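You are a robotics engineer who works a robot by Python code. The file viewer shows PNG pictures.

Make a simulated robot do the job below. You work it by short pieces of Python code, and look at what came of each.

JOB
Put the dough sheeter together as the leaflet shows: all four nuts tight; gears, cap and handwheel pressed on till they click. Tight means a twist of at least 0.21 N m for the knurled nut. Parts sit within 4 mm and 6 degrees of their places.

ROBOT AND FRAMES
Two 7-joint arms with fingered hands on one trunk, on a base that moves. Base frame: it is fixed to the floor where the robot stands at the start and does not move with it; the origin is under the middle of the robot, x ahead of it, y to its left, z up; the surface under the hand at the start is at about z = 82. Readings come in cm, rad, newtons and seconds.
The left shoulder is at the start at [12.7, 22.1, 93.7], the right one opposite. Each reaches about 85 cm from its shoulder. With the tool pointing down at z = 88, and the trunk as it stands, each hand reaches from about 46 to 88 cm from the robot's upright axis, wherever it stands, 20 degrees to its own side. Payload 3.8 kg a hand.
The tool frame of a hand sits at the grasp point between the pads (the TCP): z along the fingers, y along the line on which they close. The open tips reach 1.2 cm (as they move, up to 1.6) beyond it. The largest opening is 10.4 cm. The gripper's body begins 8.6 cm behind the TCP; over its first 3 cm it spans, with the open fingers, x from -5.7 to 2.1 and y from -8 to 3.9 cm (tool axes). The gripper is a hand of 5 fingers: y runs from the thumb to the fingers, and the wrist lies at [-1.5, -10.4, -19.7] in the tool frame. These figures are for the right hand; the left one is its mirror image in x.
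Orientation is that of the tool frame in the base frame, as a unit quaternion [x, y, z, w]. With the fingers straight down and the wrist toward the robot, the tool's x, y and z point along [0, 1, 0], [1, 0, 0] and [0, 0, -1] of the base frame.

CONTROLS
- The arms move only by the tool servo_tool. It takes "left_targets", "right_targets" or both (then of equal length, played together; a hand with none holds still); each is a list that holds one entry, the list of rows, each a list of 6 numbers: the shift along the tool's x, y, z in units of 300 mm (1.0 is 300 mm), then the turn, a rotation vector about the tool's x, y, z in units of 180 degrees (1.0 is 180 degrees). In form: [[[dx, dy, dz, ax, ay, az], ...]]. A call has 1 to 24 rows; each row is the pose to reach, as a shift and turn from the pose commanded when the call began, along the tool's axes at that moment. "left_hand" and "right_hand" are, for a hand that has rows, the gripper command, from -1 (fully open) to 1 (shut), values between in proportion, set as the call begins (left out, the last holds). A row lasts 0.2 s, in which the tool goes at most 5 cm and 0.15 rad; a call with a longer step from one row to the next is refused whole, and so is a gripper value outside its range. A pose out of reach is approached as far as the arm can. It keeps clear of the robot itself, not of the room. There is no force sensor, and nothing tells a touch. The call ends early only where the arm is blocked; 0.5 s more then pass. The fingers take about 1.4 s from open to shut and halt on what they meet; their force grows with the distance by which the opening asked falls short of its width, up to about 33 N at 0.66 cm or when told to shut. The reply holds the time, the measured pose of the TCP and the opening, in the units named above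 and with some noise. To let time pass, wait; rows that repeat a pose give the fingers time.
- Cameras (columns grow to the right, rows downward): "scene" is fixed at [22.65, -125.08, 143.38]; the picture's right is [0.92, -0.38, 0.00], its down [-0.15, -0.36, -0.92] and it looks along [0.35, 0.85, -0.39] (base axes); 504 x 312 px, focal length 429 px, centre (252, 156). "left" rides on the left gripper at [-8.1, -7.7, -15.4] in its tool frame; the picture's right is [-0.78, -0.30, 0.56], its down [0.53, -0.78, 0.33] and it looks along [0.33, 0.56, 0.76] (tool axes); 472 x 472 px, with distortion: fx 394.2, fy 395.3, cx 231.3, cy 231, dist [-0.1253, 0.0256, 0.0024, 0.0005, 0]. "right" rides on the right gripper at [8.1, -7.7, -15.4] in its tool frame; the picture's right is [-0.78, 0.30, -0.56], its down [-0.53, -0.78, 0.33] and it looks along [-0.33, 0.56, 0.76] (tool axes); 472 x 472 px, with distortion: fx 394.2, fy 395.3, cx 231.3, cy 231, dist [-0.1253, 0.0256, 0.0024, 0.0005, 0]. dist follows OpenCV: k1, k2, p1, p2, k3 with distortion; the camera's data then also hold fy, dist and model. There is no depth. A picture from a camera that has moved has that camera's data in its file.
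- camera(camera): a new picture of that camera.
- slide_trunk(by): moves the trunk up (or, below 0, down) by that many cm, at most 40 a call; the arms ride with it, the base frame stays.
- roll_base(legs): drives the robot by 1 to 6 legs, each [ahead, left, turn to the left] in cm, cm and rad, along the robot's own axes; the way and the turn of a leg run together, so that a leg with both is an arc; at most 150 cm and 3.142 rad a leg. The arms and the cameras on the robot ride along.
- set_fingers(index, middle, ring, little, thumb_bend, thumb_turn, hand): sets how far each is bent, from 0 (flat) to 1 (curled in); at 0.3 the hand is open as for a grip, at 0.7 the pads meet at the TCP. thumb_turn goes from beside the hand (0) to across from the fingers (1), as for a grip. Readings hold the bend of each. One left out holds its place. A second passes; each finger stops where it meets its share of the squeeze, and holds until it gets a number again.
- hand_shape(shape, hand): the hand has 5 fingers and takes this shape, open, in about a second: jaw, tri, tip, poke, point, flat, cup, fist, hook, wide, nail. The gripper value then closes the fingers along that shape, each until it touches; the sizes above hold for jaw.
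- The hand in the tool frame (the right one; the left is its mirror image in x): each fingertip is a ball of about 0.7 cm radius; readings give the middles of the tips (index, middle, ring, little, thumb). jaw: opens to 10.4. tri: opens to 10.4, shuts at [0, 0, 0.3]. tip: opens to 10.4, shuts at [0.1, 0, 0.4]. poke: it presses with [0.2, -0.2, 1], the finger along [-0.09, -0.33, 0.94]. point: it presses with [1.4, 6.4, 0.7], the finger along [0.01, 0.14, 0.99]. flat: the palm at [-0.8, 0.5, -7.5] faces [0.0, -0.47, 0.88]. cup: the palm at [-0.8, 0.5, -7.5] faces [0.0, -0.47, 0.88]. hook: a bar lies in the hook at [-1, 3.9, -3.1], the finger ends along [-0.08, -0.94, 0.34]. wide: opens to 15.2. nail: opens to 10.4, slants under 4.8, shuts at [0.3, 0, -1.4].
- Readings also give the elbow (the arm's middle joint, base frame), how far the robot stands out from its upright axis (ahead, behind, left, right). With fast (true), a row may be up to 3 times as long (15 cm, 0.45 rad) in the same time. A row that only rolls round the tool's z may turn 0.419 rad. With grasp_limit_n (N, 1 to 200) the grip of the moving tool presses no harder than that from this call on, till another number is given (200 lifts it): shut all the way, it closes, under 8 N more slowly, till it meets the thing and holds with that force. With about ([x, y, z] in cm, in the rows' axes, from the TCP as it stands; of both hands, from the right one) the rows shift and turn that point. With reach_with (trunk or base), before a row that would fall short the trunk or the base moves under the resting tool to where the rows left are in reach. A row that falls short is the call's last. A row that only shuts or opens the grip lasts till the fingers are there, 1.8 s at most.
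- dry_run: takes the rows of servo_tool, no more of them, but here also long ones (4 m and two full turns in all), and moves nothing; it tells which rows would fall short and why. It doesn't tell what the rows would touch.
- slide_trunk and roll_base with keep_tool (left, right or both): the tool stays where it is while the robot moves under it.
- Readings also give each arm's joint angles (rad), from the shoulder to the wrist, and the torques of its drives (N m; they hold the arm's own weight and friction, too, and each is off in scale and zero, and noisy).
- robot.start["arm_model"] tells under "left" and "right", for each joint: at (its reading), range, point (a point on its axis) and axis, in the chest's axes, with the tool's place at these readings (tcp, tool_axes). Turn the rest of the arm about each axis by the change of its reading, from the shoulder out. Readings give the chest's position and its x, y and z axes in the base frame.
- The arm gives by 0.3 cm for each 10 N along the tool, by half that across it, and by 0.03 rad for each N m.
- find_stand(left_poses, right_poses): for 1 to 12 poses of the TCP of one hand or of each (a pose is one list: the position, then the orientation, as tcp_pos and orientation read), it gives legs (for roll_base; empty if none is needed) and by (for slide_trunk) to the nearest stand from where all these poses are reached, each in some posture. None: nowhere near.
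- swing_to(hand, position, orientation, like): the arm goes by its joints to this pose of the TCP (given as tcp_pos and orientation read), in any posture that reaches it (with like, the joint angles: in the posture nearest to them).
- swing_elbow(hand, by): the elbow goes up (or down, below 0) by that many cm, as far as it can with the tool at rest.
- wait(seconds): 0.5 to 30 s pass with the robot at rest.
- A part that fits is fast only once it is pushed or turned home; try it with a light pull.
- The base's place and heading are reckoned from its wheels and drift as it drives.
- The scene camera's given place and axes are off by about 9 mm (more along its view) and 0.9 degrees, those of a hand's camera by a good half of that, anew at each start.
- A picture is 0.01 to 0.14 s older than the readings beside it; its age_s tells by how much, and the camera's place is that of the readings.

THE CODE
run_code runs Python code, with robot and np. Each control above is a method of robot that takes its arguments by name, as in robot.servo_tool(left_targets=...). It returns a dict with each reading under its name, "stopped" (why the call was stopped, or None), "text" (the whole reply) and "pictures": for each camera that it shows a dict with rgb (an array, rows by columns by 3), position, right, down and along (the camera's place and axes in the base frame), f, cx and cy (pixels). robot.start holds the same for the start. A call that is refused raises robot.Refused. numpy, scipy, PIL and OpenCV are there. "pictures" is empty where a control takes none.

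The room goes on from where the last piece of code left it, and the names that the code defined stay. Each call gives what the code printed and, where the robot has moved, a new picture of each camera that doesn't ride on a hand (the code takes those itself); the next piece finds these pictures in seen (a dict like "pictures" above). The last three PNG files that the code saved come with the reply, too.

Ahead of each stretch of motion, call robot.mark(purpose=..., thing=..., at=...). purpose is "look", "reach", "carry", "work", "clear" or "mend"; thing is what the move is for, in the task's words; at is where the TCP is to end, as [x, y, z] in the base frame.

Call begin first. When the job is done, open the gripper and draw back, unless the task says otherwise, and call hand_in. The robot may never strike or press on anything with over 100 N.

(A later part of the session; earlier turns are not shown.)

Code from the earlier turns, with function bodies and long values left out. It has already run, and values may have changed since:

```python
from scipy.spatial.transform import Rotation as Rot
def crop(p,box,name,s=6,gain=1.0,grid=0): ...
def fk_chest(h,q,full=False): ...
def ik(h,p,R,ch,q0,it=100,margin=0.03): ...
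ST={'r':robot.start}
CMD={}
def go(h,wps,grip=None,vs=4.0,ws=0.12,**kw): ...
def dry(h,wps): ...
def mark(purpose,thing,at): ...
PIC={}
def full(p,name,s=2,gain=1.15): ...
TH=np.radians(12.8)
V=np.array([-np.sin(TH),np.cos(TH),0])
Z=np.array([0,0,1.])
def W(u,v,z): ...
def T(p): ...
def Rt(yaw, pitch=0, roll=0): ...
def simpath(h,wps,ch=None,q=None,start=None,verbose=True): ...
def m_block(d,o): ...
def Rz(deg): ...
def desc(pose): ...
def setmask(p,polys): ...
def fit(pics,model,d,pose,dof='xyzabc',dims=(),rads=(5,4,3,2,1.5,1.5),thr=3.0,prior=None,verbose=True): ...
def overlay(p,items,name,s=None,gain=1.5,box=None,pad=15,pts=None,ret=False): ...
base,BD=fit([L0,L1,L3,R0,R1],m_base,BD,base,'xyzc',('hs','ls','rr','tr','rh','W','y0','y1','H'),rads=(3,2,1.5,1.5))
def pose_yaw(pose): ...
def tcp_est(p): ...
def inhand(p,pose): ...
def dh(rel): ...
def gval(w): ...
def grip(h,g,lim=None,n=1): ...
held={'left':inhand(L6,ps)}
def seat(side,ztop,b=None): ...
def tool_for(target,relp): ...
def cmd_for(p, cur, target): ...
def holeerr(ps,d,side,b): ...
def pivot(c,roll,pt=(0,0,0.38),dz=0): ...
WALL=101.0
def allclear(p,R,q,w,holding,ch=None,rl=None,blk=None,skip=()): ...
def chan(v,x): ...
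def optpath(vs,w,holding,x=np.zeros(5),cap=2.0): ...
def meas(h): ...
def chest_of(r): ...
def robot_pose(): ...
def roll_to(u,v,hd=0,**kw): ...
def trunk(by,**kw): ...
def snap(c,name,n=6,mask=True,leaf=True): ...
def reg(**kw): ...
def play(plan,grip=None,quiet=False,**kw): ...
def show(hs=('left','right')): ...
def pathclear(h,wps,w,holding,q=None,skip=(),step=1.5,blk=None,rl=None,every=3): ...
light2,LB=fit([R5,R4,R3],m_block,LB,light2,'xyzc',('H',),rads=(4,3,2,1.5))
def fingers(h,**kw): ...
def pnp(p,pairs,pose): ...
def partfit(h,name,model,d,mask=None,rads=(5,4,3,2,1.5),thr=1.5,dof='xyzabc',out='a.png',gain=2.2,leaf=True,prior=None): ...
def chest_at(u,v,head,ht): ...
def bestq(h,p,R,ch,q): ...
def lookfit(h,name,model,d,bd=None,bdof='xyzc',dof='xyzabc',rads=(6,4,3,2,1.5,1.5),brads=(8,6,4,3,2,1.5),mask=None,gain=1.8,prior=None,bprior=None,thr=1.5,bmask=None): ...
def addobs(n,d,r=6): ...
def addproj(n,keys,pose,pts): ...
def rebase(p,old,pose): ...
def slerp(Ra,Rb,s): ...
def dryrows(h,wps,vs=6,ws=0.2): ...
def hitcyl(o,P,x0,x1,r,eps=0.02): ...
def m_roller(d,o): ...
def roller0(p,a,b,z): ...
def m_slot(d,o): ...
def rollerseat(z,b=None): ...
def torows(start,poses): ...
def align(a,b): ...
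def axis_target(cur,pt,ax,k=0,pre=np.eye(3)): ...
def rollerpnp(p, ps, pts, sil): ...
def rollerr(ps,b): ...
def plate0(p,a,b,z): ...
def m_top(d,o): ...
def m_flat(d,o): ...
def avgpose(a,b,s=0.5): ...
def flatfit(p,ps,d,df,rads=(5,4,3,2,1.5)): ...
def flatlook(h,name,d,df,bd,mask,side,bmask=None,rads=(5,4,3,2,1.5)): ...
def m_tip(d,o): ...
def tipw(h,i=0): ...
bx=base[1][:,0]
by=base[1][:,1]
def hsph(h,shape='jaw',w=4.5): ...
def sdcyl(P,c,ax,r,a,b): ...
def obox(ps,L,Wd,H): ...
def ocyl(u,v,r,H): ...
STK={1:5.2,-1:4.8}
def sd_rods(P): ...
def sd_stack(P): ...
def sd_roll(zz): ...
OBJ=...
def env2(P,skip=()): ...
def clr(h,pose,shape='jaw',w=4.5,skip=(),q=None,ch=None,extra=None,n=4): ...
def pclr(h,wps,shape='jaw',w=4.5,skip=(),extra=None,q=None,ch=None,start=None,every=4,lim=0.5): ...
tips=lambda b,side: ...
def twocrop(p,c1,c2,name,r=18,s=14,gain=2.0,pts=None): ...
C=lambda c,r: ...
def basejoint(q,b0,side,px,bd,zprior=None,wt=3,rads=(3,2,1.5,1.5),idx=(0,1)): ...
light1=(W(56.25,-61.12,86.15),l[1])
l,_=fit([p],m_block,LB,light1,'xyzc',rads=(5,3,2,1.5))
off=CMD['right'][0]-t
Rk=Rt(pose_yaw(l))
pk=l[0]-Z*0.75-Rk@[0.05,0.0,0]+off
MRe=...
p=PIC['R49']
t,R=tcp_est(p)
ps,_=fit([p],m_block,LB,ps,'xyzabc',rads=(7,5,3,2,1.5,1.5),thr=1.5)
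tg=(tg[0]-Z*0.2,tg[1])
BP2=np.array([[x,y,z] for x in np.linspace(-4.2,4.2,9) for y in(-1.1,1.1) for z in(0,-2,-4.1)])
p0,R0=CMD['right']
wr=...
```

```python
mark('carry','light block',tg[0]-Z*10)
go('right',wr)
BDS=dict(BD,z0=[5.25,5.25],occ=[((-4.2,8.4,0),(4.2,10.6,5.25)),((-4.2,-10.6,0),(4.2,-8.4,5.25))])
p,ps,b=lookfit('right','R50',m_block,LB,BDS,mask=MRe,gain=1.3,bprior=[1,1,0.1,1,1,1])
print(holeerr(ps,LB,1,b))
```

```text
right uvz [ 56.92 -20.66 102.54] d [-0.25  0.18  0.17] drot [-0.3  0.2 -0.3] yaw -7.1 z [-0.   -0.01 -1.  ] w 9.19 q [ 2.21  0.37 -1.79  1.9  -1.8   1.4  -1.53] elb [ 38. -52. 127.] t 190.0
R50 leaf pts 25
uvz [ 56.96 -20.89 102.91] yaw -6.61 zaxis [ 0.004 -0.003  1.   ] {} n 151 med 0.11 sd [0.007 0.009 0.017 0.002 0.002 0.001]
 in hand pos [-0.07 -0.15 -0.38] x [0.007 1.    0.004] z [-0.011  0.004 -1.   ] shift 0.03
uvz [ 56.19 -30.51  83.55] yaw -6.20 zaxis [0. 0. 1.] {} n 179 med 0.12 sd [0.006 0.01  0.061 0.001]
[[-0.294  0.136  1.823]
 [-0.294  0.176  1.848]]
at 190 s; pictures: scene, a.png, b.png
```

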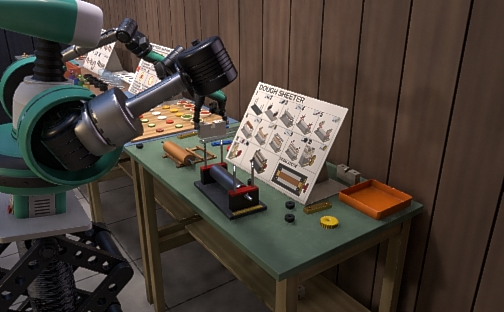

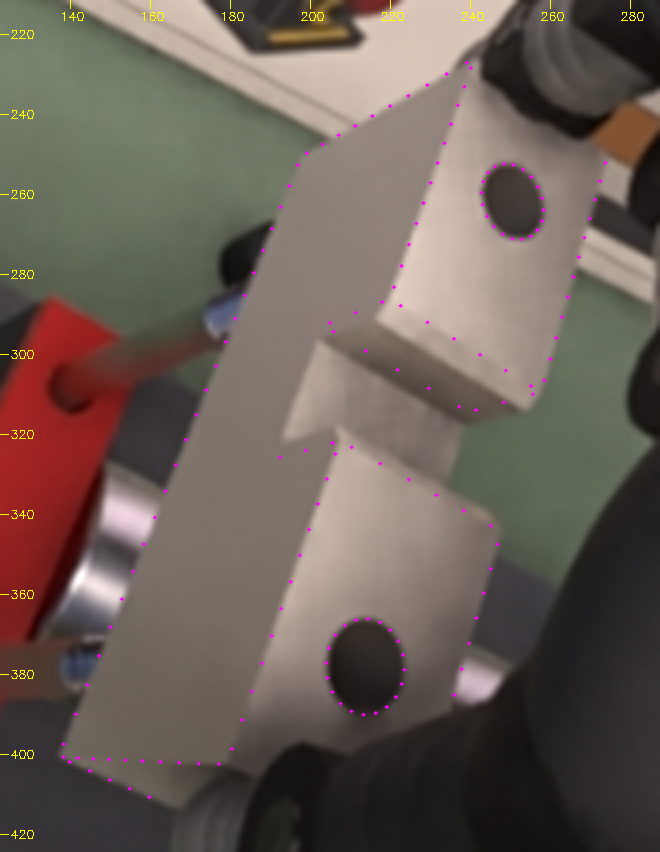

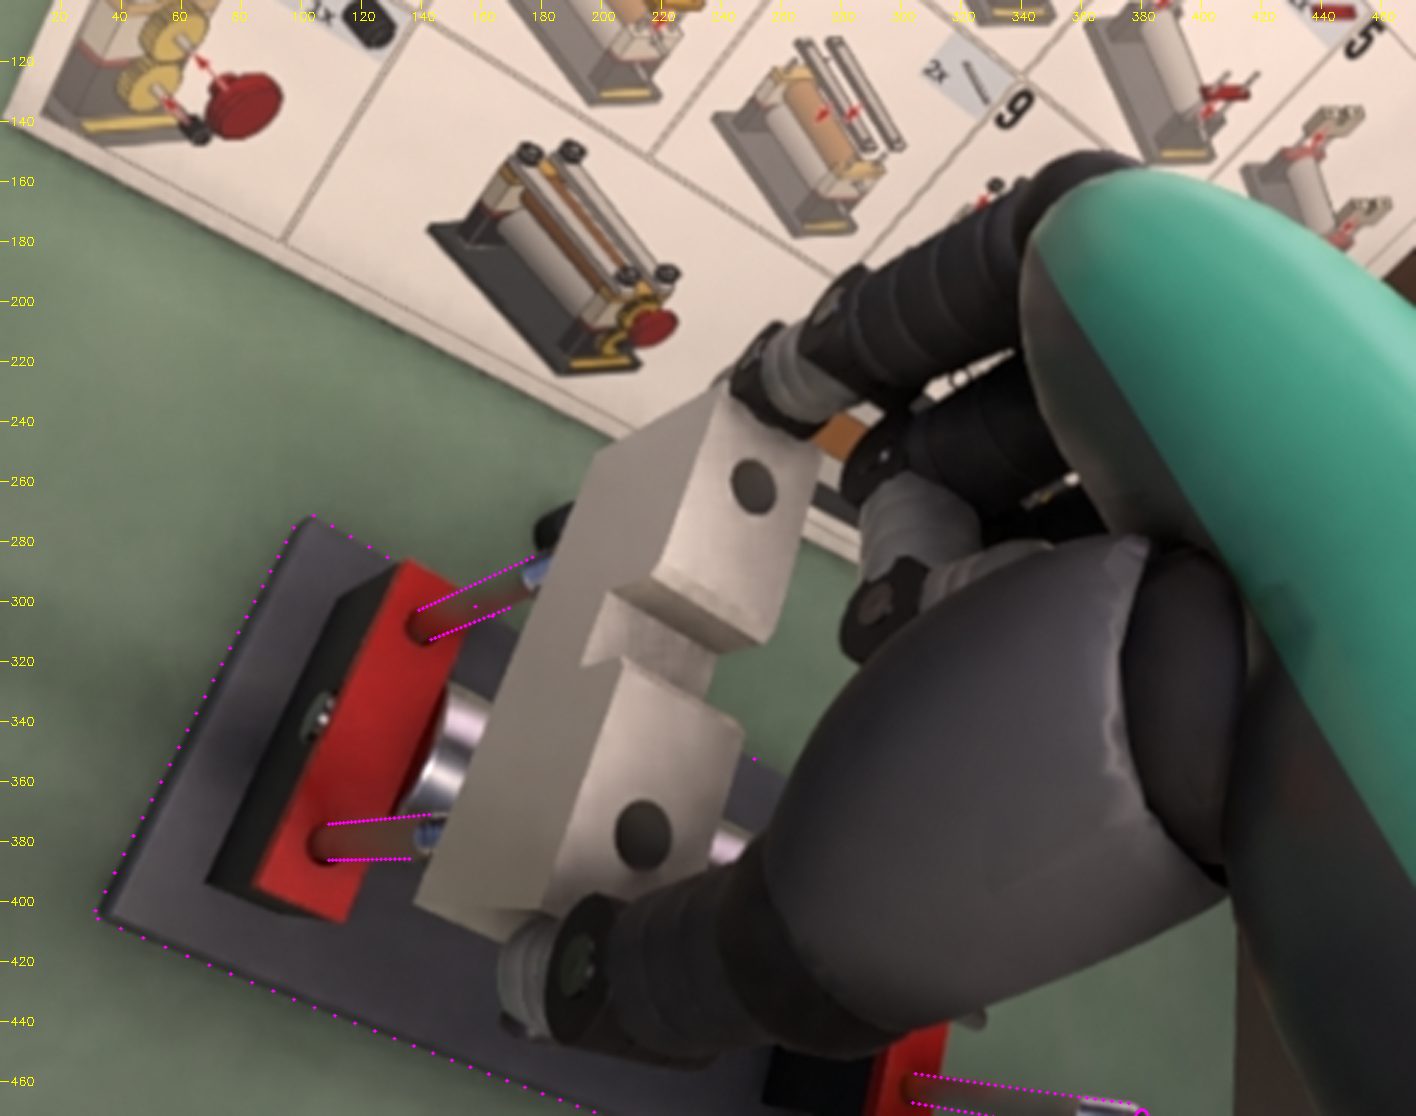

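```python
c=cmd_for(p,ps,seat(1,13.42+4.1+0.3,b))
go('right',[(c[0]+Z*0.6,c[1],0.9),(c[0],c[1],0.4)])
p,ps,b=lookfit('right','R51',m_block,LB,BDS,mask=MRe,gain=1.3,bprior=[1,1,0.1,1,1,1])
print(holeerr(ps,LB,1,b))
```

```text
right uvz [ 57.2  -20.87 101.03] d [-0.23  0.15  0.2 ] drot [-0.3  0.1 -0.2] yaw -6.6 z [ 0.   -0.01 -1.  ] w 9.19 q [ 2.19  0.37 -1.81  1.91 -1.83  1.38 -1.52] elb [ 38. -52. 126.] t 191.1
R51 leaf pts 25
uvz [ 57.03 -21.01 101.39] yaw -6.09 zaxis [0.001 0.001 1.   ] {} n 150 med 0.10 sd [0.007 0.009 0.017 0.002 0.002 0.001]
 in hand pos [-0.07 -0.15 -0.38] x [0.007 1.    0.004] z [-0.012  0.004 -1.   ] shift 0.00
uvz [ 56.   -30.4   83.51] yaw -6.23 zaxis [0. 0. 1.] {} n 143 med 0.16 sd [0.009 0.012 0.083 0.001]
[[ 0.009 -0.054  0.359]
 [ 0.009 -0.067  0.362]]
at 191 s; pictures: scene, a.png, b.png
```

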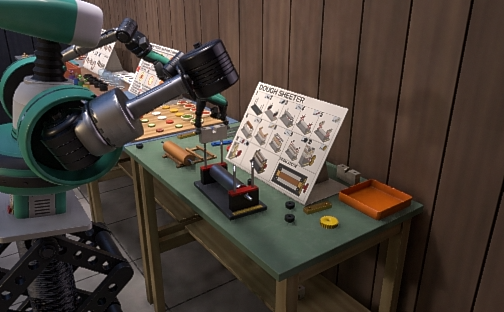

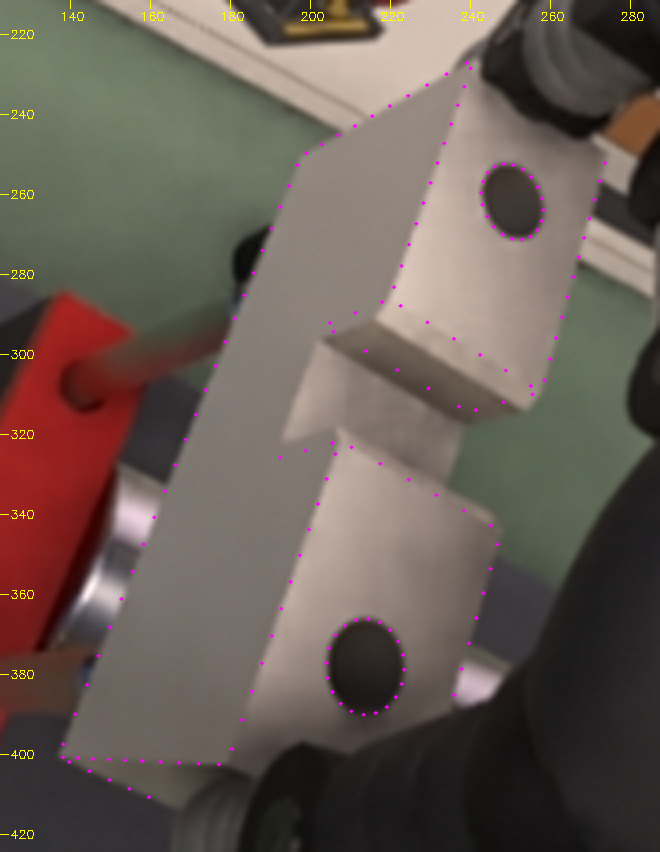

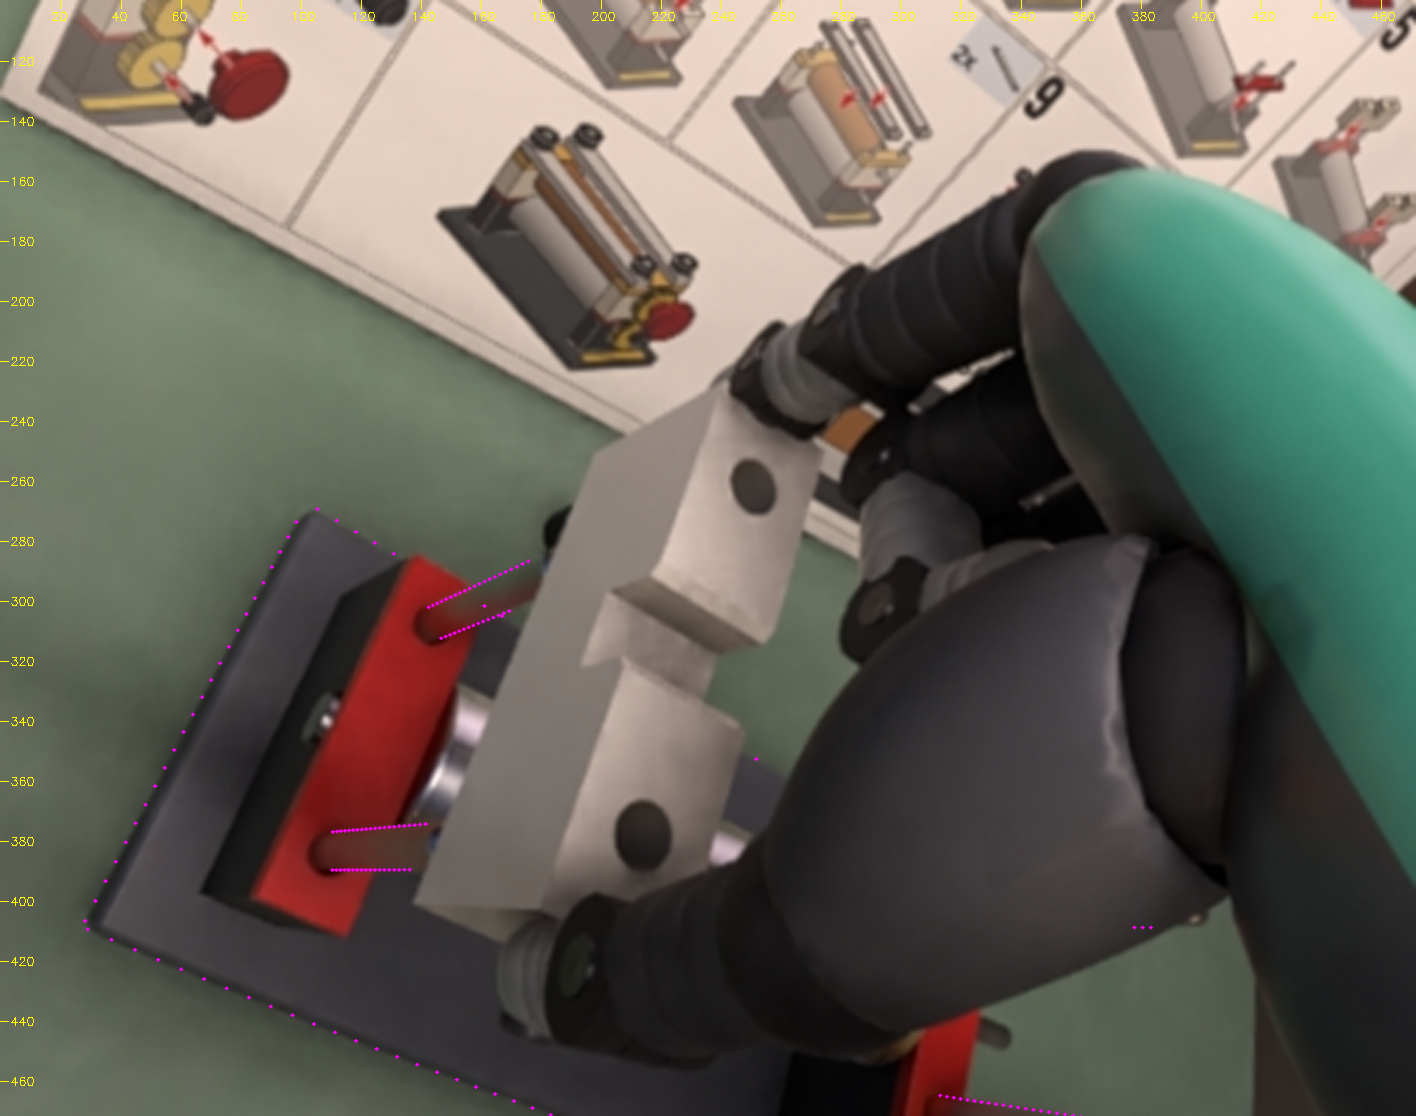

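```python
p0,R0=CMD['right']; d=by*0.05
go('right',[(p0+d-Z*1.2,R0,0.3),(p0+d-Z*2.4,R0,0.3)])
p,ps,sh=partfit('right','R52',m_block,LB,MRe,gain=1.3); print(holeerr(ps,LB,1,b),ST['r']['right_fingertips'])
```

```text
right uvz [ 57.26 -20.86  99.04] d [-0.17  0.11  0.61] drot [-0.3 -0.1 -0. ] yaw -6.4 z [ 0.   -0.01 -1.  ] w 9.19 q [ 2.16  0.36 -1.84  1.92 -1.88  1.36 -1.48] elb [ 38. -52. 125.] t 193.2
R52 leaf pts 24
uvz [ 57.08 -20.97  99.6 ] yaw -6.07 zaxis [-0.001 -0.011  1.   ] {} n 151 med 0.10 sd [0.007 0.008 0.016 0.002 0.002 0.001]
 in hand pos [-0.07 -0.16 -0.41] x [0.007 1.    0.007] z [-0.022  0.008 -1.   ] shift 0.03
[[ 0.056  0.041 -1.432]
 [ 0.056  0.026 -1.43 ]] [[0.03, 4.64, 0.59], [-0.89, -0.21, -5.83], [-2.62, -0.41, -6.39], [-3.69, -0.65, -7.05], [0.01, -4.98, 0.34]]
at 193 s; pictures: scene, a.png
```

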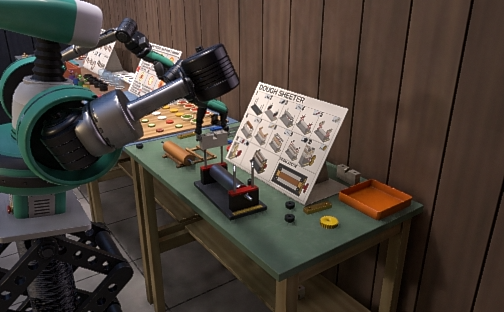

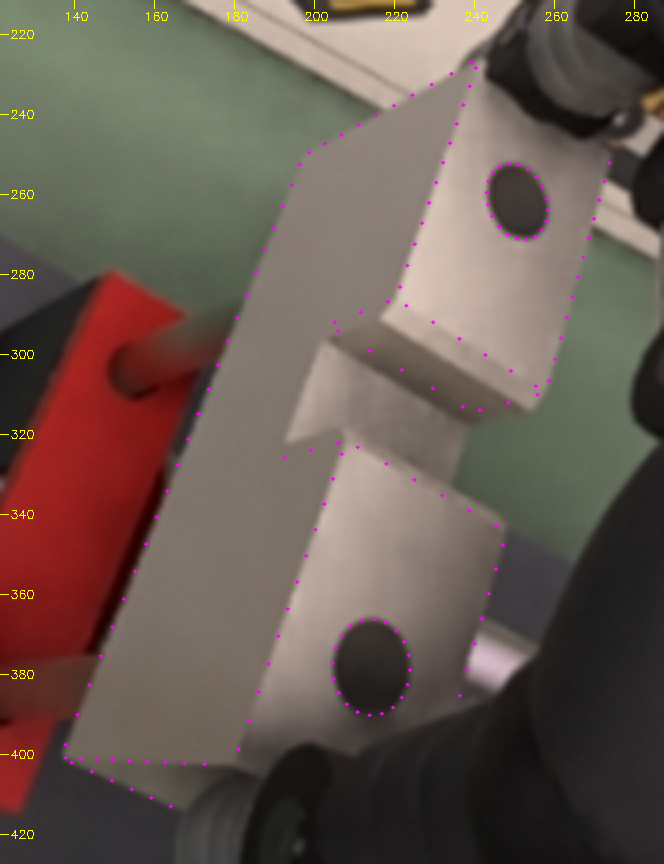

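```python
p0,R0=CMD['right']; d=-bx*0.14-by*0.08
go('right',[(p0+d*0.5+Z*0.15,R0,0.3),(p0+d+Z*0.1,R0,0.3),(p0+d+Z*0.05,R0,0.3)])
p,ps,sh=partfit('right','R53',m_block,LB,MRe,gain=1.3,out=None); print(holeerr(ps,LB,1,b),ST['r']['right_fingertips'])
```

```text
right uvz [ 57.28 -21.03  98.7 ] d [-0.    0.    0.22] drot [-0.3  0.1 -0. ] yaw -6.4 z [ 0.   -0.01 -1.  ] w 9.19 q [ 2.16  0.36 -1.84  1.93 -1.88  1.36 -1.48] elb [ 38. -52. 125.] t 194.2
R53 leaf pts 24
uvz [ 57.   -21.04  98.95] yaw -6.09 zaxis [ 0.002 -0.024  1.   ] {} n 152 med 0.11 sd [0.008 0.009 0.016 0.002 0.002 0.001]
 in hand pos [-0.07 -0.15 -0.36] x [0.007 1.    0.007] z [-0.038  0.008 -0.999] shift 0.05
[[-3.100e-02  1.200e-02 -2.086e+00]
 [-3.100e-02 -1.000e-03 -2.063e+00]] [[0.03, 4.64, 0.59], [-0.89, -0.21, -5.83], [-2.62, -0.41, -6.39], [-3.69, -0.65, -7.05], [0.01, -4.98, 0.34]]
at 194 s; pictures: scene
```

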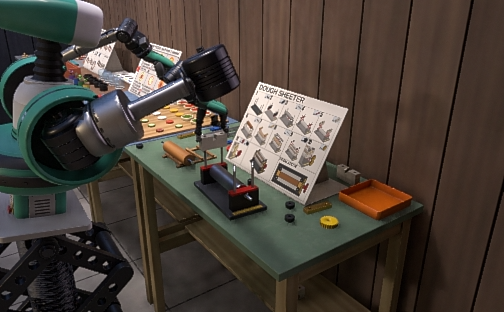

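```python
c0=CMD['right']; c0=(c0[0]+bx*0.03,c0[1]); pt=(0.02,0,0.46)
wr=[pivot(c0,0,pt,-1.5)+(0.75,),pivot(c0,7,pt,-2.5)+(1,),pivot(c0,14,pt,-3.5)+(1,),pivot(c0,20,pt,-4.5)+(1,),pivot(c0,20,pt,-6.1)+(0.55,)]
go('right',wr,ws=0.07)
print(ST['r']['right_fingertips'])
p=snap('right','R54',mask=False); setmask(p,MRe)
ps,_=fit([p],m_block,LB,seat(1,5.25+4.1,b),'xyzabc',rads=(7,5,3,2,1.5,1.5),thr=1.5); overlay(p,[(m_block,LB,ps)],'a.png',gain=1.3,box=(100,180,360,472),s=4)
```

```text
right uvz [ 57.2  -20.85  92.83] d [-0.1   0.34  0.48] drot [ 0.1 -0.1  0.2] yaw -6.1 z [ 0.04  0.33 -0.94] w 9.19 q [ 2.    0.59 -1.92  2.1  -2.21  1.04 -1.22] elb [ 37. -59. 119.] t 196.9
[[0.12, 4.71, 0.66], [-0.89, -0.21, -5.83], [-2.62, -0.41, -6.39], [-3.69, -0.65, -7.05], [0.08, -4.96, 0.36]]
R54 leaf pts 15
uvz [ 57.07 -21.05  93.17] yaw -6.20 zaxis [-0.004 -0.036  0.999] {} n 150 med 0.12 sd [0.01  0.004 0.026 0.001 0.004 0.001]
at 197 s; pictures: scene, a.png
```

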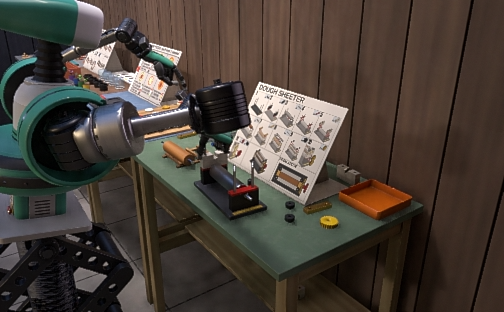

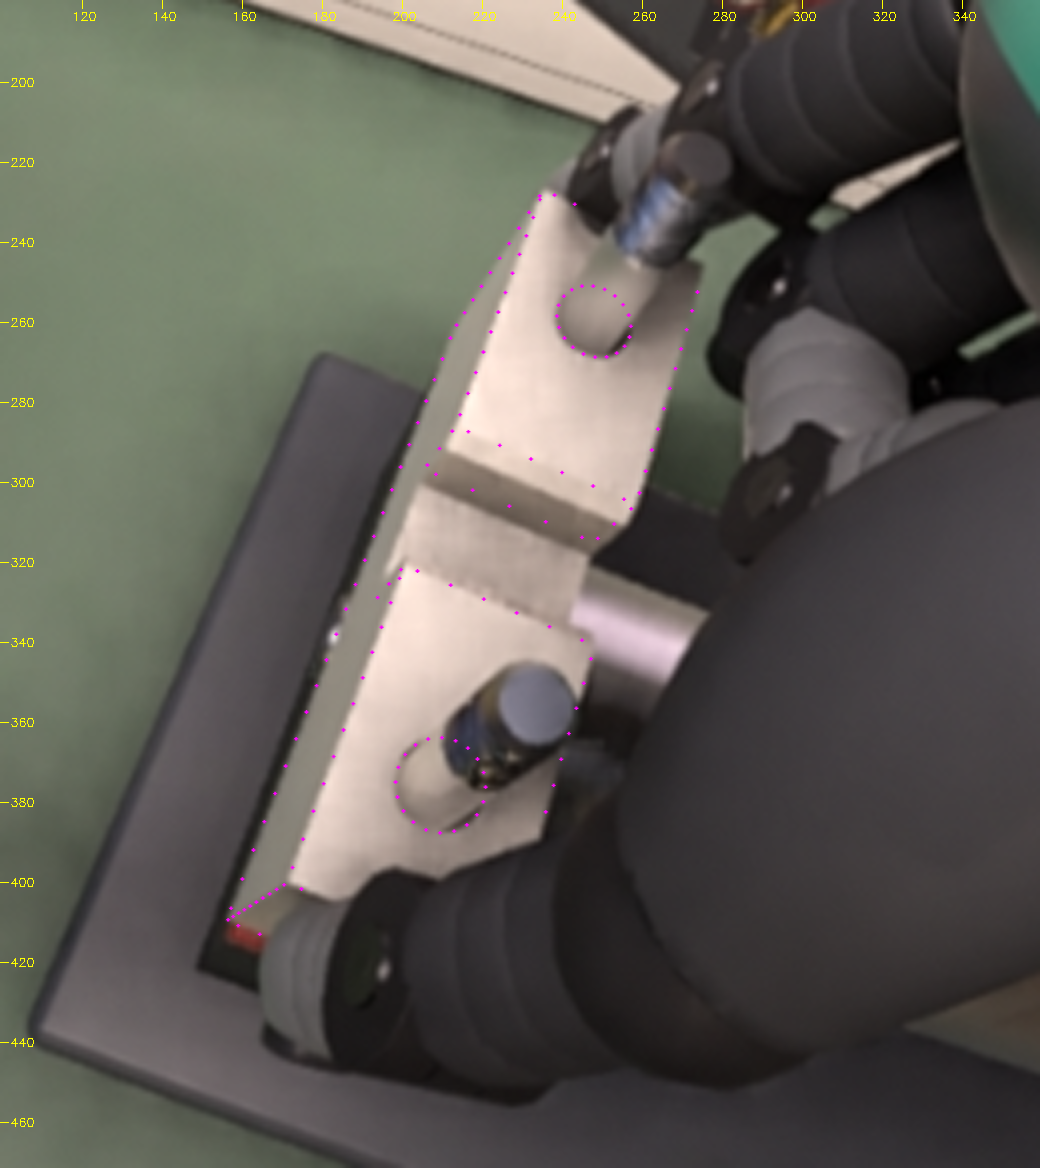

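```python
mark('clear','light block',CMD['right'][0])
grip('right',gval(10.0),200)
p=snap('right','R55',mask=False); setmask(p,MRe+[[(150,400),(200,395),(200,472),(150,472)]])
ps,_=fit([p],m_block,LB,ps,'xyzabc',rads=(5,3,2,1.5,1.5),thr=1.5); overlay(p,[(m_block,LB,ps)],'a.png',gain=1.3,box=(100,180,360,472),s=3)
STK[1]=9.35
print(WALL, desc(light2))
pts=fk_chest('right',np.zeros(7),True)[2]; print(np.linalg.norm(pts[3]-pts[1]),np.linalg.norm(pts[5]-pts[3]),pts[1])
print(ST['r']['stands out'], ST['r']['trunk travel left (down, up)'], T(chest_of(ST['r'])[0]))
```

```text
right uvz [ 57.24 -21.22  92.66] d [-0.06 -0.02  0.31] drot [ 0.1 -0.1  0.1] yaw -6.3 z [ 0.04  0.33 -0.94] w 9.02 q [ 2.    0.59 -1.92  2.1  -2.22  1.04 -1.22] elb [ 37. -59. 119.] t 202.3
[[0.05, 4.88, 0.52], [-0.89, -0.21, -5.83], [-2.62, -0.41, -6.39], [-3.69, -0.65, -7.05], [0.11, -5.08, 0.27]] [0.35, 1.0, 1.0, 1.0, 0.38, 0.98]
R55 leaf pts 14
uvz [ 57.14 -20.96  93.26] yaw -6.24 zaxis [ 0.014 -0.005  1.   ] {} n 137 med 0.14 sd [0.015 0.004 0.037 0.002 0.007 0.001]
101.0 uvz [ 93.62 -43.43  86.15] yaw 84.55 zaxis [0. 0. 1.]
29.35431660274502 32.9361319762319 [ 3.960e+00 -2.211e+01  1.000e-02]
[54.1, 37.4, 57.5, 42.4] [-21.8, 23.9] [ 10.56562915 -20.75881872 114.15      ]
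at 203 s; pictures: scene, a.png
```

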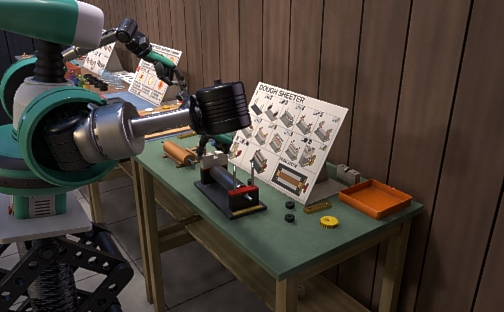

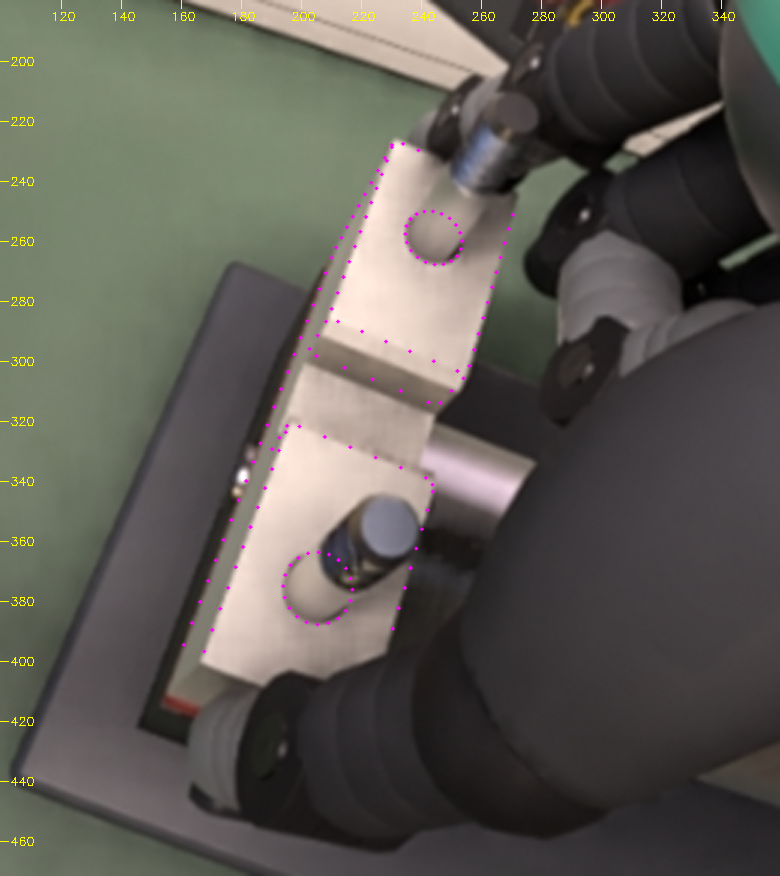

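```python
import itertools,time
t0=time.time(); res=[]
def endgrip(blk,yaw_off,roll,pitch,down=0.45):
    R0=Rt(pose_yaw(blk)+yaw_off); c=blk[0]-Z*(down+0.46)
    R=R0@Rot.from_euler('y',roll,degrees=True).as_matrix()@Rot.from_euler('x',-pitch,degrees=True).as_matrix()
    return c-R@[0,0,0.46],R
seeds=[np.array([1.6,0.6,-1.5,0.6,0.9,-1.2,0.4]),np.array([1.6,0.6,-1.5,0.6,-2.2,1.2,-2.7])]
for (u,v,hd),ht,ro in itertools.product([(19,-33.5,22),(21,-28,25),(21,-28,40),(20,-30,10),(17,-36,15)],(0,5,10,16),(0,-12,-24)):
    ch=chest_at(u,v,hd,ht); g=endgrip(light2,0,ro,0)
    for k,sd in enumerate(seeds):
        q,e=ik('right',g[0],g[1],ch,sd,it=80,margin=0.0)
        if e<2e-3:
            c,q,e=clr('right',g,'tip',9.6,('light2',),q,ch,n=3); res.append(((u,v,hd),ht,ro,k,c,q.round(2)))
        elif ro==-24 and k==0: print((u,v,hd),ht,'short',round(e*20,1))
for r in res: print(r)
print(time.time()-t0)
```

```text
'cam'), (0.8, 'tray', 'tip'), (2.4, 'table', 'tip')], array([ 1.75,  1.35, -1.23,  1.38,  1.97, -1.25, -1.12]))
((21, -28, 25), 5, -24, 0, [(-0.0, 'leaflet', 'cam'), (0.8, 'tray', 'tip'), (2.3, 'table', 'tip')], array([ 1.76,  1.49, -1.31,  1.6 ,  1.91, -1.02, -1.15]))
((21, -28, 25), 10, 0, 0, [(0.8, 'tray', 'tip'), (1.3, 'wall', 'palm'), (1.4, 'leaflet', 'cam')], array([ 1.59,  1.11, -1.2 ,  1.  ,  2.  , -1.4 , -1.21]))
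((21, -28, 25), 10, -12, 0, [(0.3, 'leaflet', 'cam'), (0.8, 'tray', 'tip'), (2.4, 'table', 'tip')], array([ 1.58,  1.28, -1.28,  1.29,  1.99, -1.14, -1.21]))
((21, -28, 25), 10, -24, 0, [(-0.0, 'leaflet', 'cam'), (0.8, 'tray', 'tip'), (2.3, 'table', 'tip')], array([ 1.6 ,  1.42, -1.37,  1.52,  1.93, -0.89, -1.22]))
((21, -28, 25), 16, 0, 0, [(0.8, 'tray', 'tip'), (1.3, 'wall', 'palm'), (1.4, 'leaflet', 'cam')], array([ 1.42,  0.95, -1.22,  0.75,  2.01, -1.34, -1.36]))
((21, -28, 25), 16, -12, 0, [(0.3, 'leaflet', 'cam'), (0.8, 'tray', 'tip'), (2.4, 'table', 'tip')], array([ 1.38,  1.16, -1.29,  1.12,  2.02, -1.05, -1.34]))
((21, -28, 25), 16, -24, 0, [(-0.0, 'leaflet', 'cam'), (0.8, 'tray', 'tip'), (2.3, 'table', 'tip')], array([ 1.4 ,  1.3 , -1.41,  1.37,  1.99, -0.76, -1.35]))
((21, -28, 40), 0, 0, 0, [(-0.5, 'rods', 'upper'), (0.8, 'tray', 'tip'), (1.3, 'wall', 'palm')], array([ 1.89,  1.68, -1.12,  1.27,  2.07, -1.62, -1.08]))
((21, -28, 40), 0, 0, 1, [(-0.7, 'rods', 'upper'), (0.8, 'tray', 'tip'), (1.3, 'wall', 'palm')], array([ 0.25,  2.42, -0.75,  1.27, -2.86, -1.32, -1.79]))
((21, -28, 40), 0, -12, 0, [(0.3, 'leaflet', 'cam'), (0.4, 'rods', 'upper'), (0.8, 'tray', 'tip')], array([ 1.92,  1.83, -1.18,  1.5 ,  2.06, -1.41, -1.14]))
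((21, -28, 40), 0, -12, 1, [(0.1, 'rods', 'upper'), (0.3, 'leaflet', 'cam'), (0.8, 'tray', 'tip')], array([ 0.43,  2.49, -0.83,  1.5 , -2.86, -1.07, -1.93]))
((21, -28, 40), 0, -24, 0, [(-0.0, 'leaflet', 'cam'), (0.8, 'tray', 'tip'), (1.2, 'rods', 'upper')], array([ 1.94,  1.97, -1.24,  1.7 ,  2.02, -1.2 , -1.2 ]))
((21, -28, 40), 0, -24, 1, [(-0.0, 'leaflet', 'cam'), (0.8, 'tray', 'tip'), (0.9, 'rods', 'upper')], array([ 0.6 ,  2.53, -0.89,  1.7 , -2.86, -0.83, -2.09]))
((21, -28, 40), 5, 0, 0, [(0.8, 'tray', 'tip'), (1.3, 'wall', 'palm'), (1.4, 'leaflet', 'cam')], array([ 1.73,  1.65, -1.26,  1.25,  2.14, -1.45, -1.17]))
((21, -28, 40), 5, 0, 1, [(0.8, 'tray', 'tip'), (1.3, 'wall', 'palm'), (1.4, 'leaflet', 'cam')], array([-0.1 ,  2.42, -0.75,  1.25, -2.63, -1.25, -1.95]))
((21, -28, 40), 5, -12, 0, [(0.3, 'leaflet', 'cam'), (0.8, 'tray', 'tip'), (2.4, 'table', 'tip')], array([ 1.77,  1.8 , -1.33,  1.49,  2.1 , -1.23, -1.22]))
((21, -28, 40), 5, -12, 1, [(0.3, 'leaflet', 'cam'), (0.8, 'tray', 'tip'), (2.4, 'table', 'tip')], array([ 0.06,  2.49, -0.83,  1.49, -2.57, -1.01, -2.16]))
((21, -28, 40), 5, -24, 0, [(-0.0, 'leaflet', 'cam'), (0.8, 'tray', 'tip'), (2.3, 'table', 'tip')], array([ 1.8 ,  1.94, -1.39,  1.7 ,  2.03, -1.01, -1.26]))
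((21, -28, 40), 5, -24, 1, [(-0.0, 'leaflet', 'cam'), (0.8, 'tray', 'tip'), (2.3, 'table', 'tip')], array([ 0.22,  2.52, -0.88,  1.7 , -2.5 , -0.77, -2.4 ]))
((21, -28, 40), 10, 0, 0, [(0.8, 'tray', 'tip'), (1.3, 'wall', 'palm'), (1.4, 'leaflet', 'cam')], array([ 1.57,  1.6 , -1.34,  1.19,  2.2 , -1.32, -1.26]))
((21, -28, 40), 10, 0, 1, [(0.8, 'tray', 'tip'), (1.3, 'wall', 'palm'), (1.4, 'leaflet', 'cam')], array([-0.42,  2.42, -0.7 ,  1.19, -2.45, -1.22, -2.06]))
((21, -28, 40), 10, -12, 0, [(0.3, 'leaflet', 'cam'), (0.8, 'tray', 'tip'), (2.4, 'table', 'tip')], array([ 1.62,  1.75, -1.43,  1.44,  2.15, -1.08, -1.3 ]))
((21, -28, 40), 10, -12, 1, [(0.3, 'leaflet', 'cam'), (0.8, 'tray', 'tip'), (2.4, 'table', 'tip')], array([-0.26,  2.48, -0.78,  1.44, -2.35, -0.98, -2.31]))
((21, -28, 40), 10, -24, 0, [(-0.0, 'leaflet', 'cam'), (0.8, 'tray', 'tip'), (2.3, 'table', 'tip')], array([ 1.67,  1.87, -1.51,  1.65,  2.07, -0.85, -1.33]))
((21, -28, 40), 10, -24, 1, [(-0.0, 'leaflet', 'cam'), (0.8, 'tray', 'tip'), (2.3, 'table', 'tip')], array([-0.15,  2.52, -0.84,  1.65, -2.15, -0.8 , -2.66]))
((21, -28, 40), 16, 0, 0, [(0.8, 'tray', 'tip'), (1.3, 'wall', 'palm'), (1.4, 'leaflet', 'cam')], array([ 1.36,  1.47, -1.4 ,  1.05,  2.28, -1.2 , -1.39]))
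((21, -28, 40), 16, 0, 1, [(0.8, 'tray', 'tip'), (1.3, 'wall', 'palm'), (1.4, 'leaflet', 'cam')], array([-0.82,  2.4 , -0.59,  1.05, -2.28, -1.2 , -2.12]))
((21, -28, 40), 16, -12, 0, [(0.3, 'leaflet', 'cam'), (0.8, 'tray', 'tip'), (2.4, 'table', 'tip')], array([ 1.43,  1.63, -1.51,  1.33,  2.25, -0.93, -1.42]))
((21, -28, 40), 16, -12, 1, [(0.3, 'leaflet', 'cam'), (0.8, 'tray', 'tip'), (2.4, 'table', 'tip')], array([-0.62,  2.42, -0.65,  1.33, -2.2 , -0.95, -2.4 ]))
((21, -28, 40), 16, -24, 0, [(-0.0, 'leaflet', 'cam'), (0.8, 'tray', 'tip'), (2.3, 'table', 'tip')], array([ 1.5 ,  1.75, -1.63,  1.54,  2.17, -0.67, -1.46]))
((21, -28, 40), 16, -24, 1, [(-0.0, 'leaflet', 'cam'), (0.8, 'tray', 'tip'), (2.3, 'table', 'tip')], array([-0.42,  2.37, -0.66,  1.54, -2.1 , -0.7 , -2.73]))
((20, -30, 10), 0, 0, 0, [(0.8, 'tray', 'tip'), (1.3, 'wall', 'palm'), (1.4, 'leaflet', 'cam')], array([ 2.02,  0.64, -1.13,  0.81,  1.85, -1.62, -1.07]))
((20, -30, 10), 0, -12, 0, [(0.3, 'leaflet', 'cam'), (0.8, 'tray', 'tip'), (2.4, 'table', 'tip')], array([ 1.98,  0.82, -1.16,  1.16,  1.83, -1.41, -1.03]))
((20, -30, 10), 0, -24, 0, [(-0.0, 'leaflet', 'cam'), (0.8, 'tray', 'tip'), (2.3, 'table', 'tip')], array([ 1.96,  0.97, -1.21,  1.42,  1.77, -1.19, -1.02]))
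((20, -30, 10), 5, 0, 0, [(0.8, 'tray', 'tip'), (1.3, 'wall', 'palm'), (1.4, 'leaflet', 'cam')], array([ 1.85,  0.55, -1.16,  0.64,  1.85, -1.54, -1.21]))
((20, -30, 10), 5, -12, 0, [(0.3, 'leaflet', 'cam'), (0.8, 'tray', 'tip'), (2.4, 'table', 'tip')], array([ 1.8 ,  0.77, -1.2 ,  1.06,  1.83, -1.3 , -1.13]))
((20, -30, 10), 5, -24, 0, [(-0.0, 'leaflet', 'cam'), (0.8, 'tray', 'tip'), (2.3, 'table', 'tip')], array([ 1.78,  0.93, -1.28,  1.34,  1.78, -1.06, -1.11]))
((20, -30, 10), 10, -12, 0, [(0.3, 'leaflet', 'cam'), (0.8, 'tray', 'tip'), (2.4, 'table', 'tip')], array([ 1.65,  0.69, -1.23,  0.91,  1.84, -1.23, -1.25]))
((20, -30, 10), 10, -24, 0, [(-0.0, 'leaflet', 'cam'), (0.8, 'tray', 'tip'), (2.3, 'table', 'tip')], array([ 1.63,  0.86, -1.31,  1.22,  1.8 , -0.97, -1.21]))
((20, -30, 10), 16, -12, 0, [(0.3, 'leaflet', 'cam'), (0.8, 'tray', 'tip'), (2.4, 'table', 'tip')], array([ 1.5 ,  0.5 , -1.22,  0.57,  1.87, -1.18, -1.47]))
((20, -30, 10), 16, -24, 0, [(-0.0, 'leaflet', 'cam'), (0.8, 'tray', 'tip'), (2.3, 'table', 'tip')], array([ 1.45,  0.73, -1.32,  1.  ,  1.84, -0.89, -1.38]))
((17, -36, 15), 0, 0, 0, [(0.8, 'tray', 'tip'), (1.3, 'wall', 'palm'), (1.4, 'leaflet', 'cam')], array([ 2.05,  0.58, -1.13,  0.67,  1.81, -1.6 , -1.07]))
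((17, -36, 15), 0, -12, 0, [(0.3, 'leaflet', 'cam'), (0.8, 'tray', 'tip'), (2.4, 'table', 'tip')], array([ 1.99,  0.78, -1.16,  1.07,  1.78, -1.39, -1.  ]))
((17, -36, 15), 0, -24, 0, [(-0.0, 'leaflet', 'cam'), (0.8, 'tray', 'tip'), (2.3, 'table', 'tip')], array([ 1.97,  0.93, -1.22,  1.35,  1.71, -1.17, -0.96]))
((17, -36, 15), 5, 0, 0, [(0.8, 'tray', 'tip'), (1.3, 'wall', 'palm'), (1.4, 'leaflet', 'cam')], array([ 1.9 ,  0.45, -1.16,  0.41,  1.81, -1.53, -1.25]))
((17, -36, 15), 5, -12, 0, [(0.3, 'leaflet', 'cam'), (0.8, 'tray', 'tip'), (2.4, 'table', 'tip')], array([ 1.81,  0.73, -1.2 ,  0.96,  1.79, -1.28, -1.1 ]))
((17, -36, 15), 5, -24, 0, [(-0.0, 'leaflet', 'cam'), (0.8, 'tray', 'tip'), (2.3, 'table', 'tip')], array([ 1.79,  0.89, -1.28,  1.26,  1.72, -1.05, -1.05]))
((17, -36, 15), 10, -12, 0, [(0.3, 'leaflet', 'cam'), (0.8, 'tray', 'tip'), (2.4, 'table', 'tip')], array([ 1.66,  0.63, -1.21,  0.79,  1.8 , -1.21, -1.23]))
((17, -36, 15), 10, -24, 0, [(-0.0, 'leaflet', 'cam'), (0.8, 'tray', 'tip'), (2.3, 'table', 'tip')], array([ 1.64,  0.81, -1.31,  1.14,  1.75, -0.95, -1.15]))
((17, -36, 15), 16, -24, 0, [(-0.0, 'leaflet', 'cam'), (0.8, 'tray', 'tip'), (2.3, 'table', 'tip')], array([ 1.46,  0.67, -1.3 ,  0.89,  1.8 , -0.88, -1.34]))
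6.41057562828064
at 203 s; pictures: none, as the robot has not moved
```

```python
SA=(20.5,-28,32); chA=chest_at(*SA,16.6); print(T(chest_at(8.8,-20.2,-3,16.6)[0]),T(chest_of(ST['r'])[0]))
def ride(pose,s0,s1):
    R=Rz(s1[2]-s0[2]); return W(s1[0],s1[1],0)+R@(pose[0]-W(s0[0],s0[1],0)),R@pose[1]
P,hd=robot_pose(); S0=(T(P)[0],T(P)[1],np.degrees(hd-TH)); print(S0)
for yo,ro in [(0,0),(3,0),(3,-4),(3,-8),(5,-5)]:
    g=endgrip(light2,yo,ro,0); q,e=ik('right',g[0],g[1],chA,np.array([1.4,1.2,-1.3,0.9,2.1,-1.3,-1.35]))
    print(yo,ro,clr('right',g,'tip',9.6,('light2',),q,chA,n=4)[0],clr('right',(g[0]+Z*3,g[1]),'tip',9.6,('light2',),q,chA,n=3)[0],q.round(2))
g=endgrip(light2,3,-4,0)
pre=(W(72,-61,100),g[1]); pre0=ride(pre,SA,S0); print(T(pre0[0]))
qp,e=ik('right',pre[0],pre[1],chA,np.array([1.7,1.4,-1.3,1.8,1.9,-1.4,-0.8])); print(qp.round(2),e)
wa=[(W(90,-58,91),g[1]),(g[0]+Z*3.2-V*7,g[1]),(g[0]+Z*3.2,g[1]),g]
pclr('right',wa,'tip',9.6,(),q=qp,ch=chA,start=pre,every=3)
# joint-linear swing
p0,R0=CMD['right']; mid=(W(52,-40,106),Rt(0,0,10)); q1,_=simpath('right',[(p0+Z*7,R0),mid]); ch=chest_of(ST['r'])
for s in np.linspace(0,1,9):
    qq=q1+(qp-q1)*s; pp,RR,pts,_=fk_chest('right',qq,True); print(T(ch[0]+ch[1]@pp).round(0),T(ch[0]+ch[1]@pts[5]).round(0),T(ch[1]@RR[:,2]).round(2))
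```

```text
[ 10.30193882 -20.27871328 114.206     ] [ 10.56562915 -20.75881872 114.15      ]
(np.float64(8.75840086674828), np.float64(-20.27330257327263), np.float64(-3.26813123941092))
0 0 [(0.8, 'tray', 'tip'), (1.3, 'wall', 'palm'), (1.4, 'leaflet', 'cam'), (2.5, 'table', 'tip')] [(0.6, 'leaflet', 'cam'), (1.3, 'wall', 'palm'), (3.0, 'tray', 'tip')] [ 1.38  1.18 -1.29  0.87  2.14 -1.28 -1.38]
3 0 [(0.8, 'tray', 'tip'), (1.4, 'wall', 'palm'), (1.9, 'leaflet', 'cam'), (2.5, 'table', 'tip')] [(1.2, 'leaflet', 'cam'), (1.4, 'wall', 'palm'), (2.9, 'tray', 'tip')] [ 1.39  1.14 -1.29  0.81  2.13 -1.32 -1.43]
3 -4 [(0.8, 'tray', 'tip'), (1.5, 'leaflet', 'cam'), (2.0, 'wall', 'palm'), (2.5, 'table', 'tip')] [(1.0, 'leaflet', 'cam'), (2.0, 'wall', 'palm'), (2.9, 'tray', 'tip')] [ 1.36  1.22 -1.29  0.95  2.14 -1.23 -1.43]
3 -8 [(0.8, 'tray', 'tip'), (1.2, 'leaflet', 'cam'), (2.4, 'table', 'tip'), (2.6, 'wall', 'palm')] [(0.9, 'leaflet', 'cam'), (2.6, 'wall', 'palm'), (2.9, 'tray', 'tip')] [ 1.33  1.28 -1.28  1.06  2.13 -1.13 -1.43]
5 -5 [(0.8, 'tray', 'tip'), (1.8, 'leaflet', 'cam'), (2.2, 'wall', 'palm'), (2.5, 'table', 'tip')] [(1.3, 'leaflet', 'cam'), (2.2, 'wall', 'palm'), (2.9, 'tray', 'tip')] [ 1.35  1.22 -1.28  0.95  2.14 -1.23 -1.47]
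[ 31.75171464 -76.95273025 100.        ]
[ 1.68  2.15 -1.38  1.73  2.24 -1.53 -1.38] 2.614423661539911e-05
[ 73.6 -60.7  99.2] [(8.7, 'leaflet', 'tip'), (14.8, 'tray', 'tip'), (15.1, 'gearA', 'tip')] e 0.000 jm 0.47
[ 78.5 -59.9  96.7] [(5.5, 'leaflet', 'finger'), (10.8, 'tray', 'tip'), (12.7, 'brass2', 'tip')] e 0.000 jm 0.55
[ 83.5 -59.1  94.3] [(5.3, 'leaflet', 'finger'), (8.1, 'tray', 'tip'), (11.0, 'table', 'tip')] e 0.000 jm 0.58
[ 88.4 -58.3  91.8] [(5.7, 'tray', 'tip'), (7.2, 'wall', 'palm'), (7.7, 'leaflet', 'palm')] e 0.000 jm 0.58
[ 91.4 -55.   90.2] [(3.5, 'light2', 'tip'), (4.1, 'tray', 'tip'), (4.1, 'wall', 'palm')] e 0.000 jm 0.60
[ 93.6 -50.4  88.9] [(1.6, 'light2', 'tip'), (2.0, 'wall', 'palm'), (2.8, 'tray', 'tip')] e 0.000 jm 0.59
[ 93.6 -45.2  88.9] [(1.6, 'light2', 'tip'), (2.0, 'wall', 'palm'), (2.7, 'leaflet', 'cam')] e 0.000 jm 0.63
[ 93.6 -43.4  85.7] [(0.5, 'light2', 'tip'), (0.8, 'tray', 'tip'), (1.5, 'leaflet', 'cam')] e 0.000 jm 0.60
q [ 1.54  1.23 -1.57  0.95  2.27 -1.18 -1.47]
sim worst 0.0000 q [ 2.35  1.25 -1.82  2.3  -1.67  1.22 -2.04]
[ 52. -40. 106.] [ 42. -45. 125.] [ 0.    0.17 -0.98]
[ 51. -34. 111.] [ 43. -50. 125.] [-0.14  0.77 -0.62]
[ 54. -36. 122.] [ 44. -55. 124.] [-0.    1.    0.05]
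[ 60. -48. 131.] [ 43. -61. 123.] [0.35 0.69 0.63]
[ 63. -66. 130.] [ 42. -67. 122.] [0.65 0.01 0.76]
[ 60. -82. 120.] [ 39. -72. 120.] [ 0.7  -0.61  0.37]
[ 51. -88. 107.] [ 36. -78. 119.] [ 0.5  -0.83 -0.27]
[ 41. -85.  99.] [ 31. -82. 119.] [ 0.23 -0.56 -0.8 ]
[ 32. -77. 100.] [ 26. -86. 120.] [ 0.06 -0.04 -1.  ]
at 203 s; pictures: none, as the robot has not moved
```

```python
p0,R0=CMD['right']
go('right',[(p0+Z*0.4,R0,0.2),(p0+Z*7,R0,2.2),mid+(4,)],grip=-1)
p=snap('right','R56',mask=False); full(p,'a.png',2,1.2)
s=snap('scene','S9',n=12,mask=False); crop(s,(185,135,280,225),'b.png',11,1.8,grid=10)
print(ST['r']['right_fingertips'])
```

```text
right uvz [ 51.7  -40.05 106.37] d [-0.3  -0.05  0.37] drot [-0.  0. -0.] yaw -0.0 z [-0.    0.17 -0.98] w 9.87 q [ 2.3   1.26 -1.78  2.3  -1.68  1.23 -2.05] elb [ 21. -70. 120.] t 207.2
R56 leaf pts 29
[[-0.03, 5.84, 0.2], [-0.98, -0.42, -4.73], [-2.51, -0.68, -5.58], [-3.72, -0.94, -6.07], [-0.04, -5.85, 0.25]]
at 207 s; pictures: scene, a.png, b.png
```

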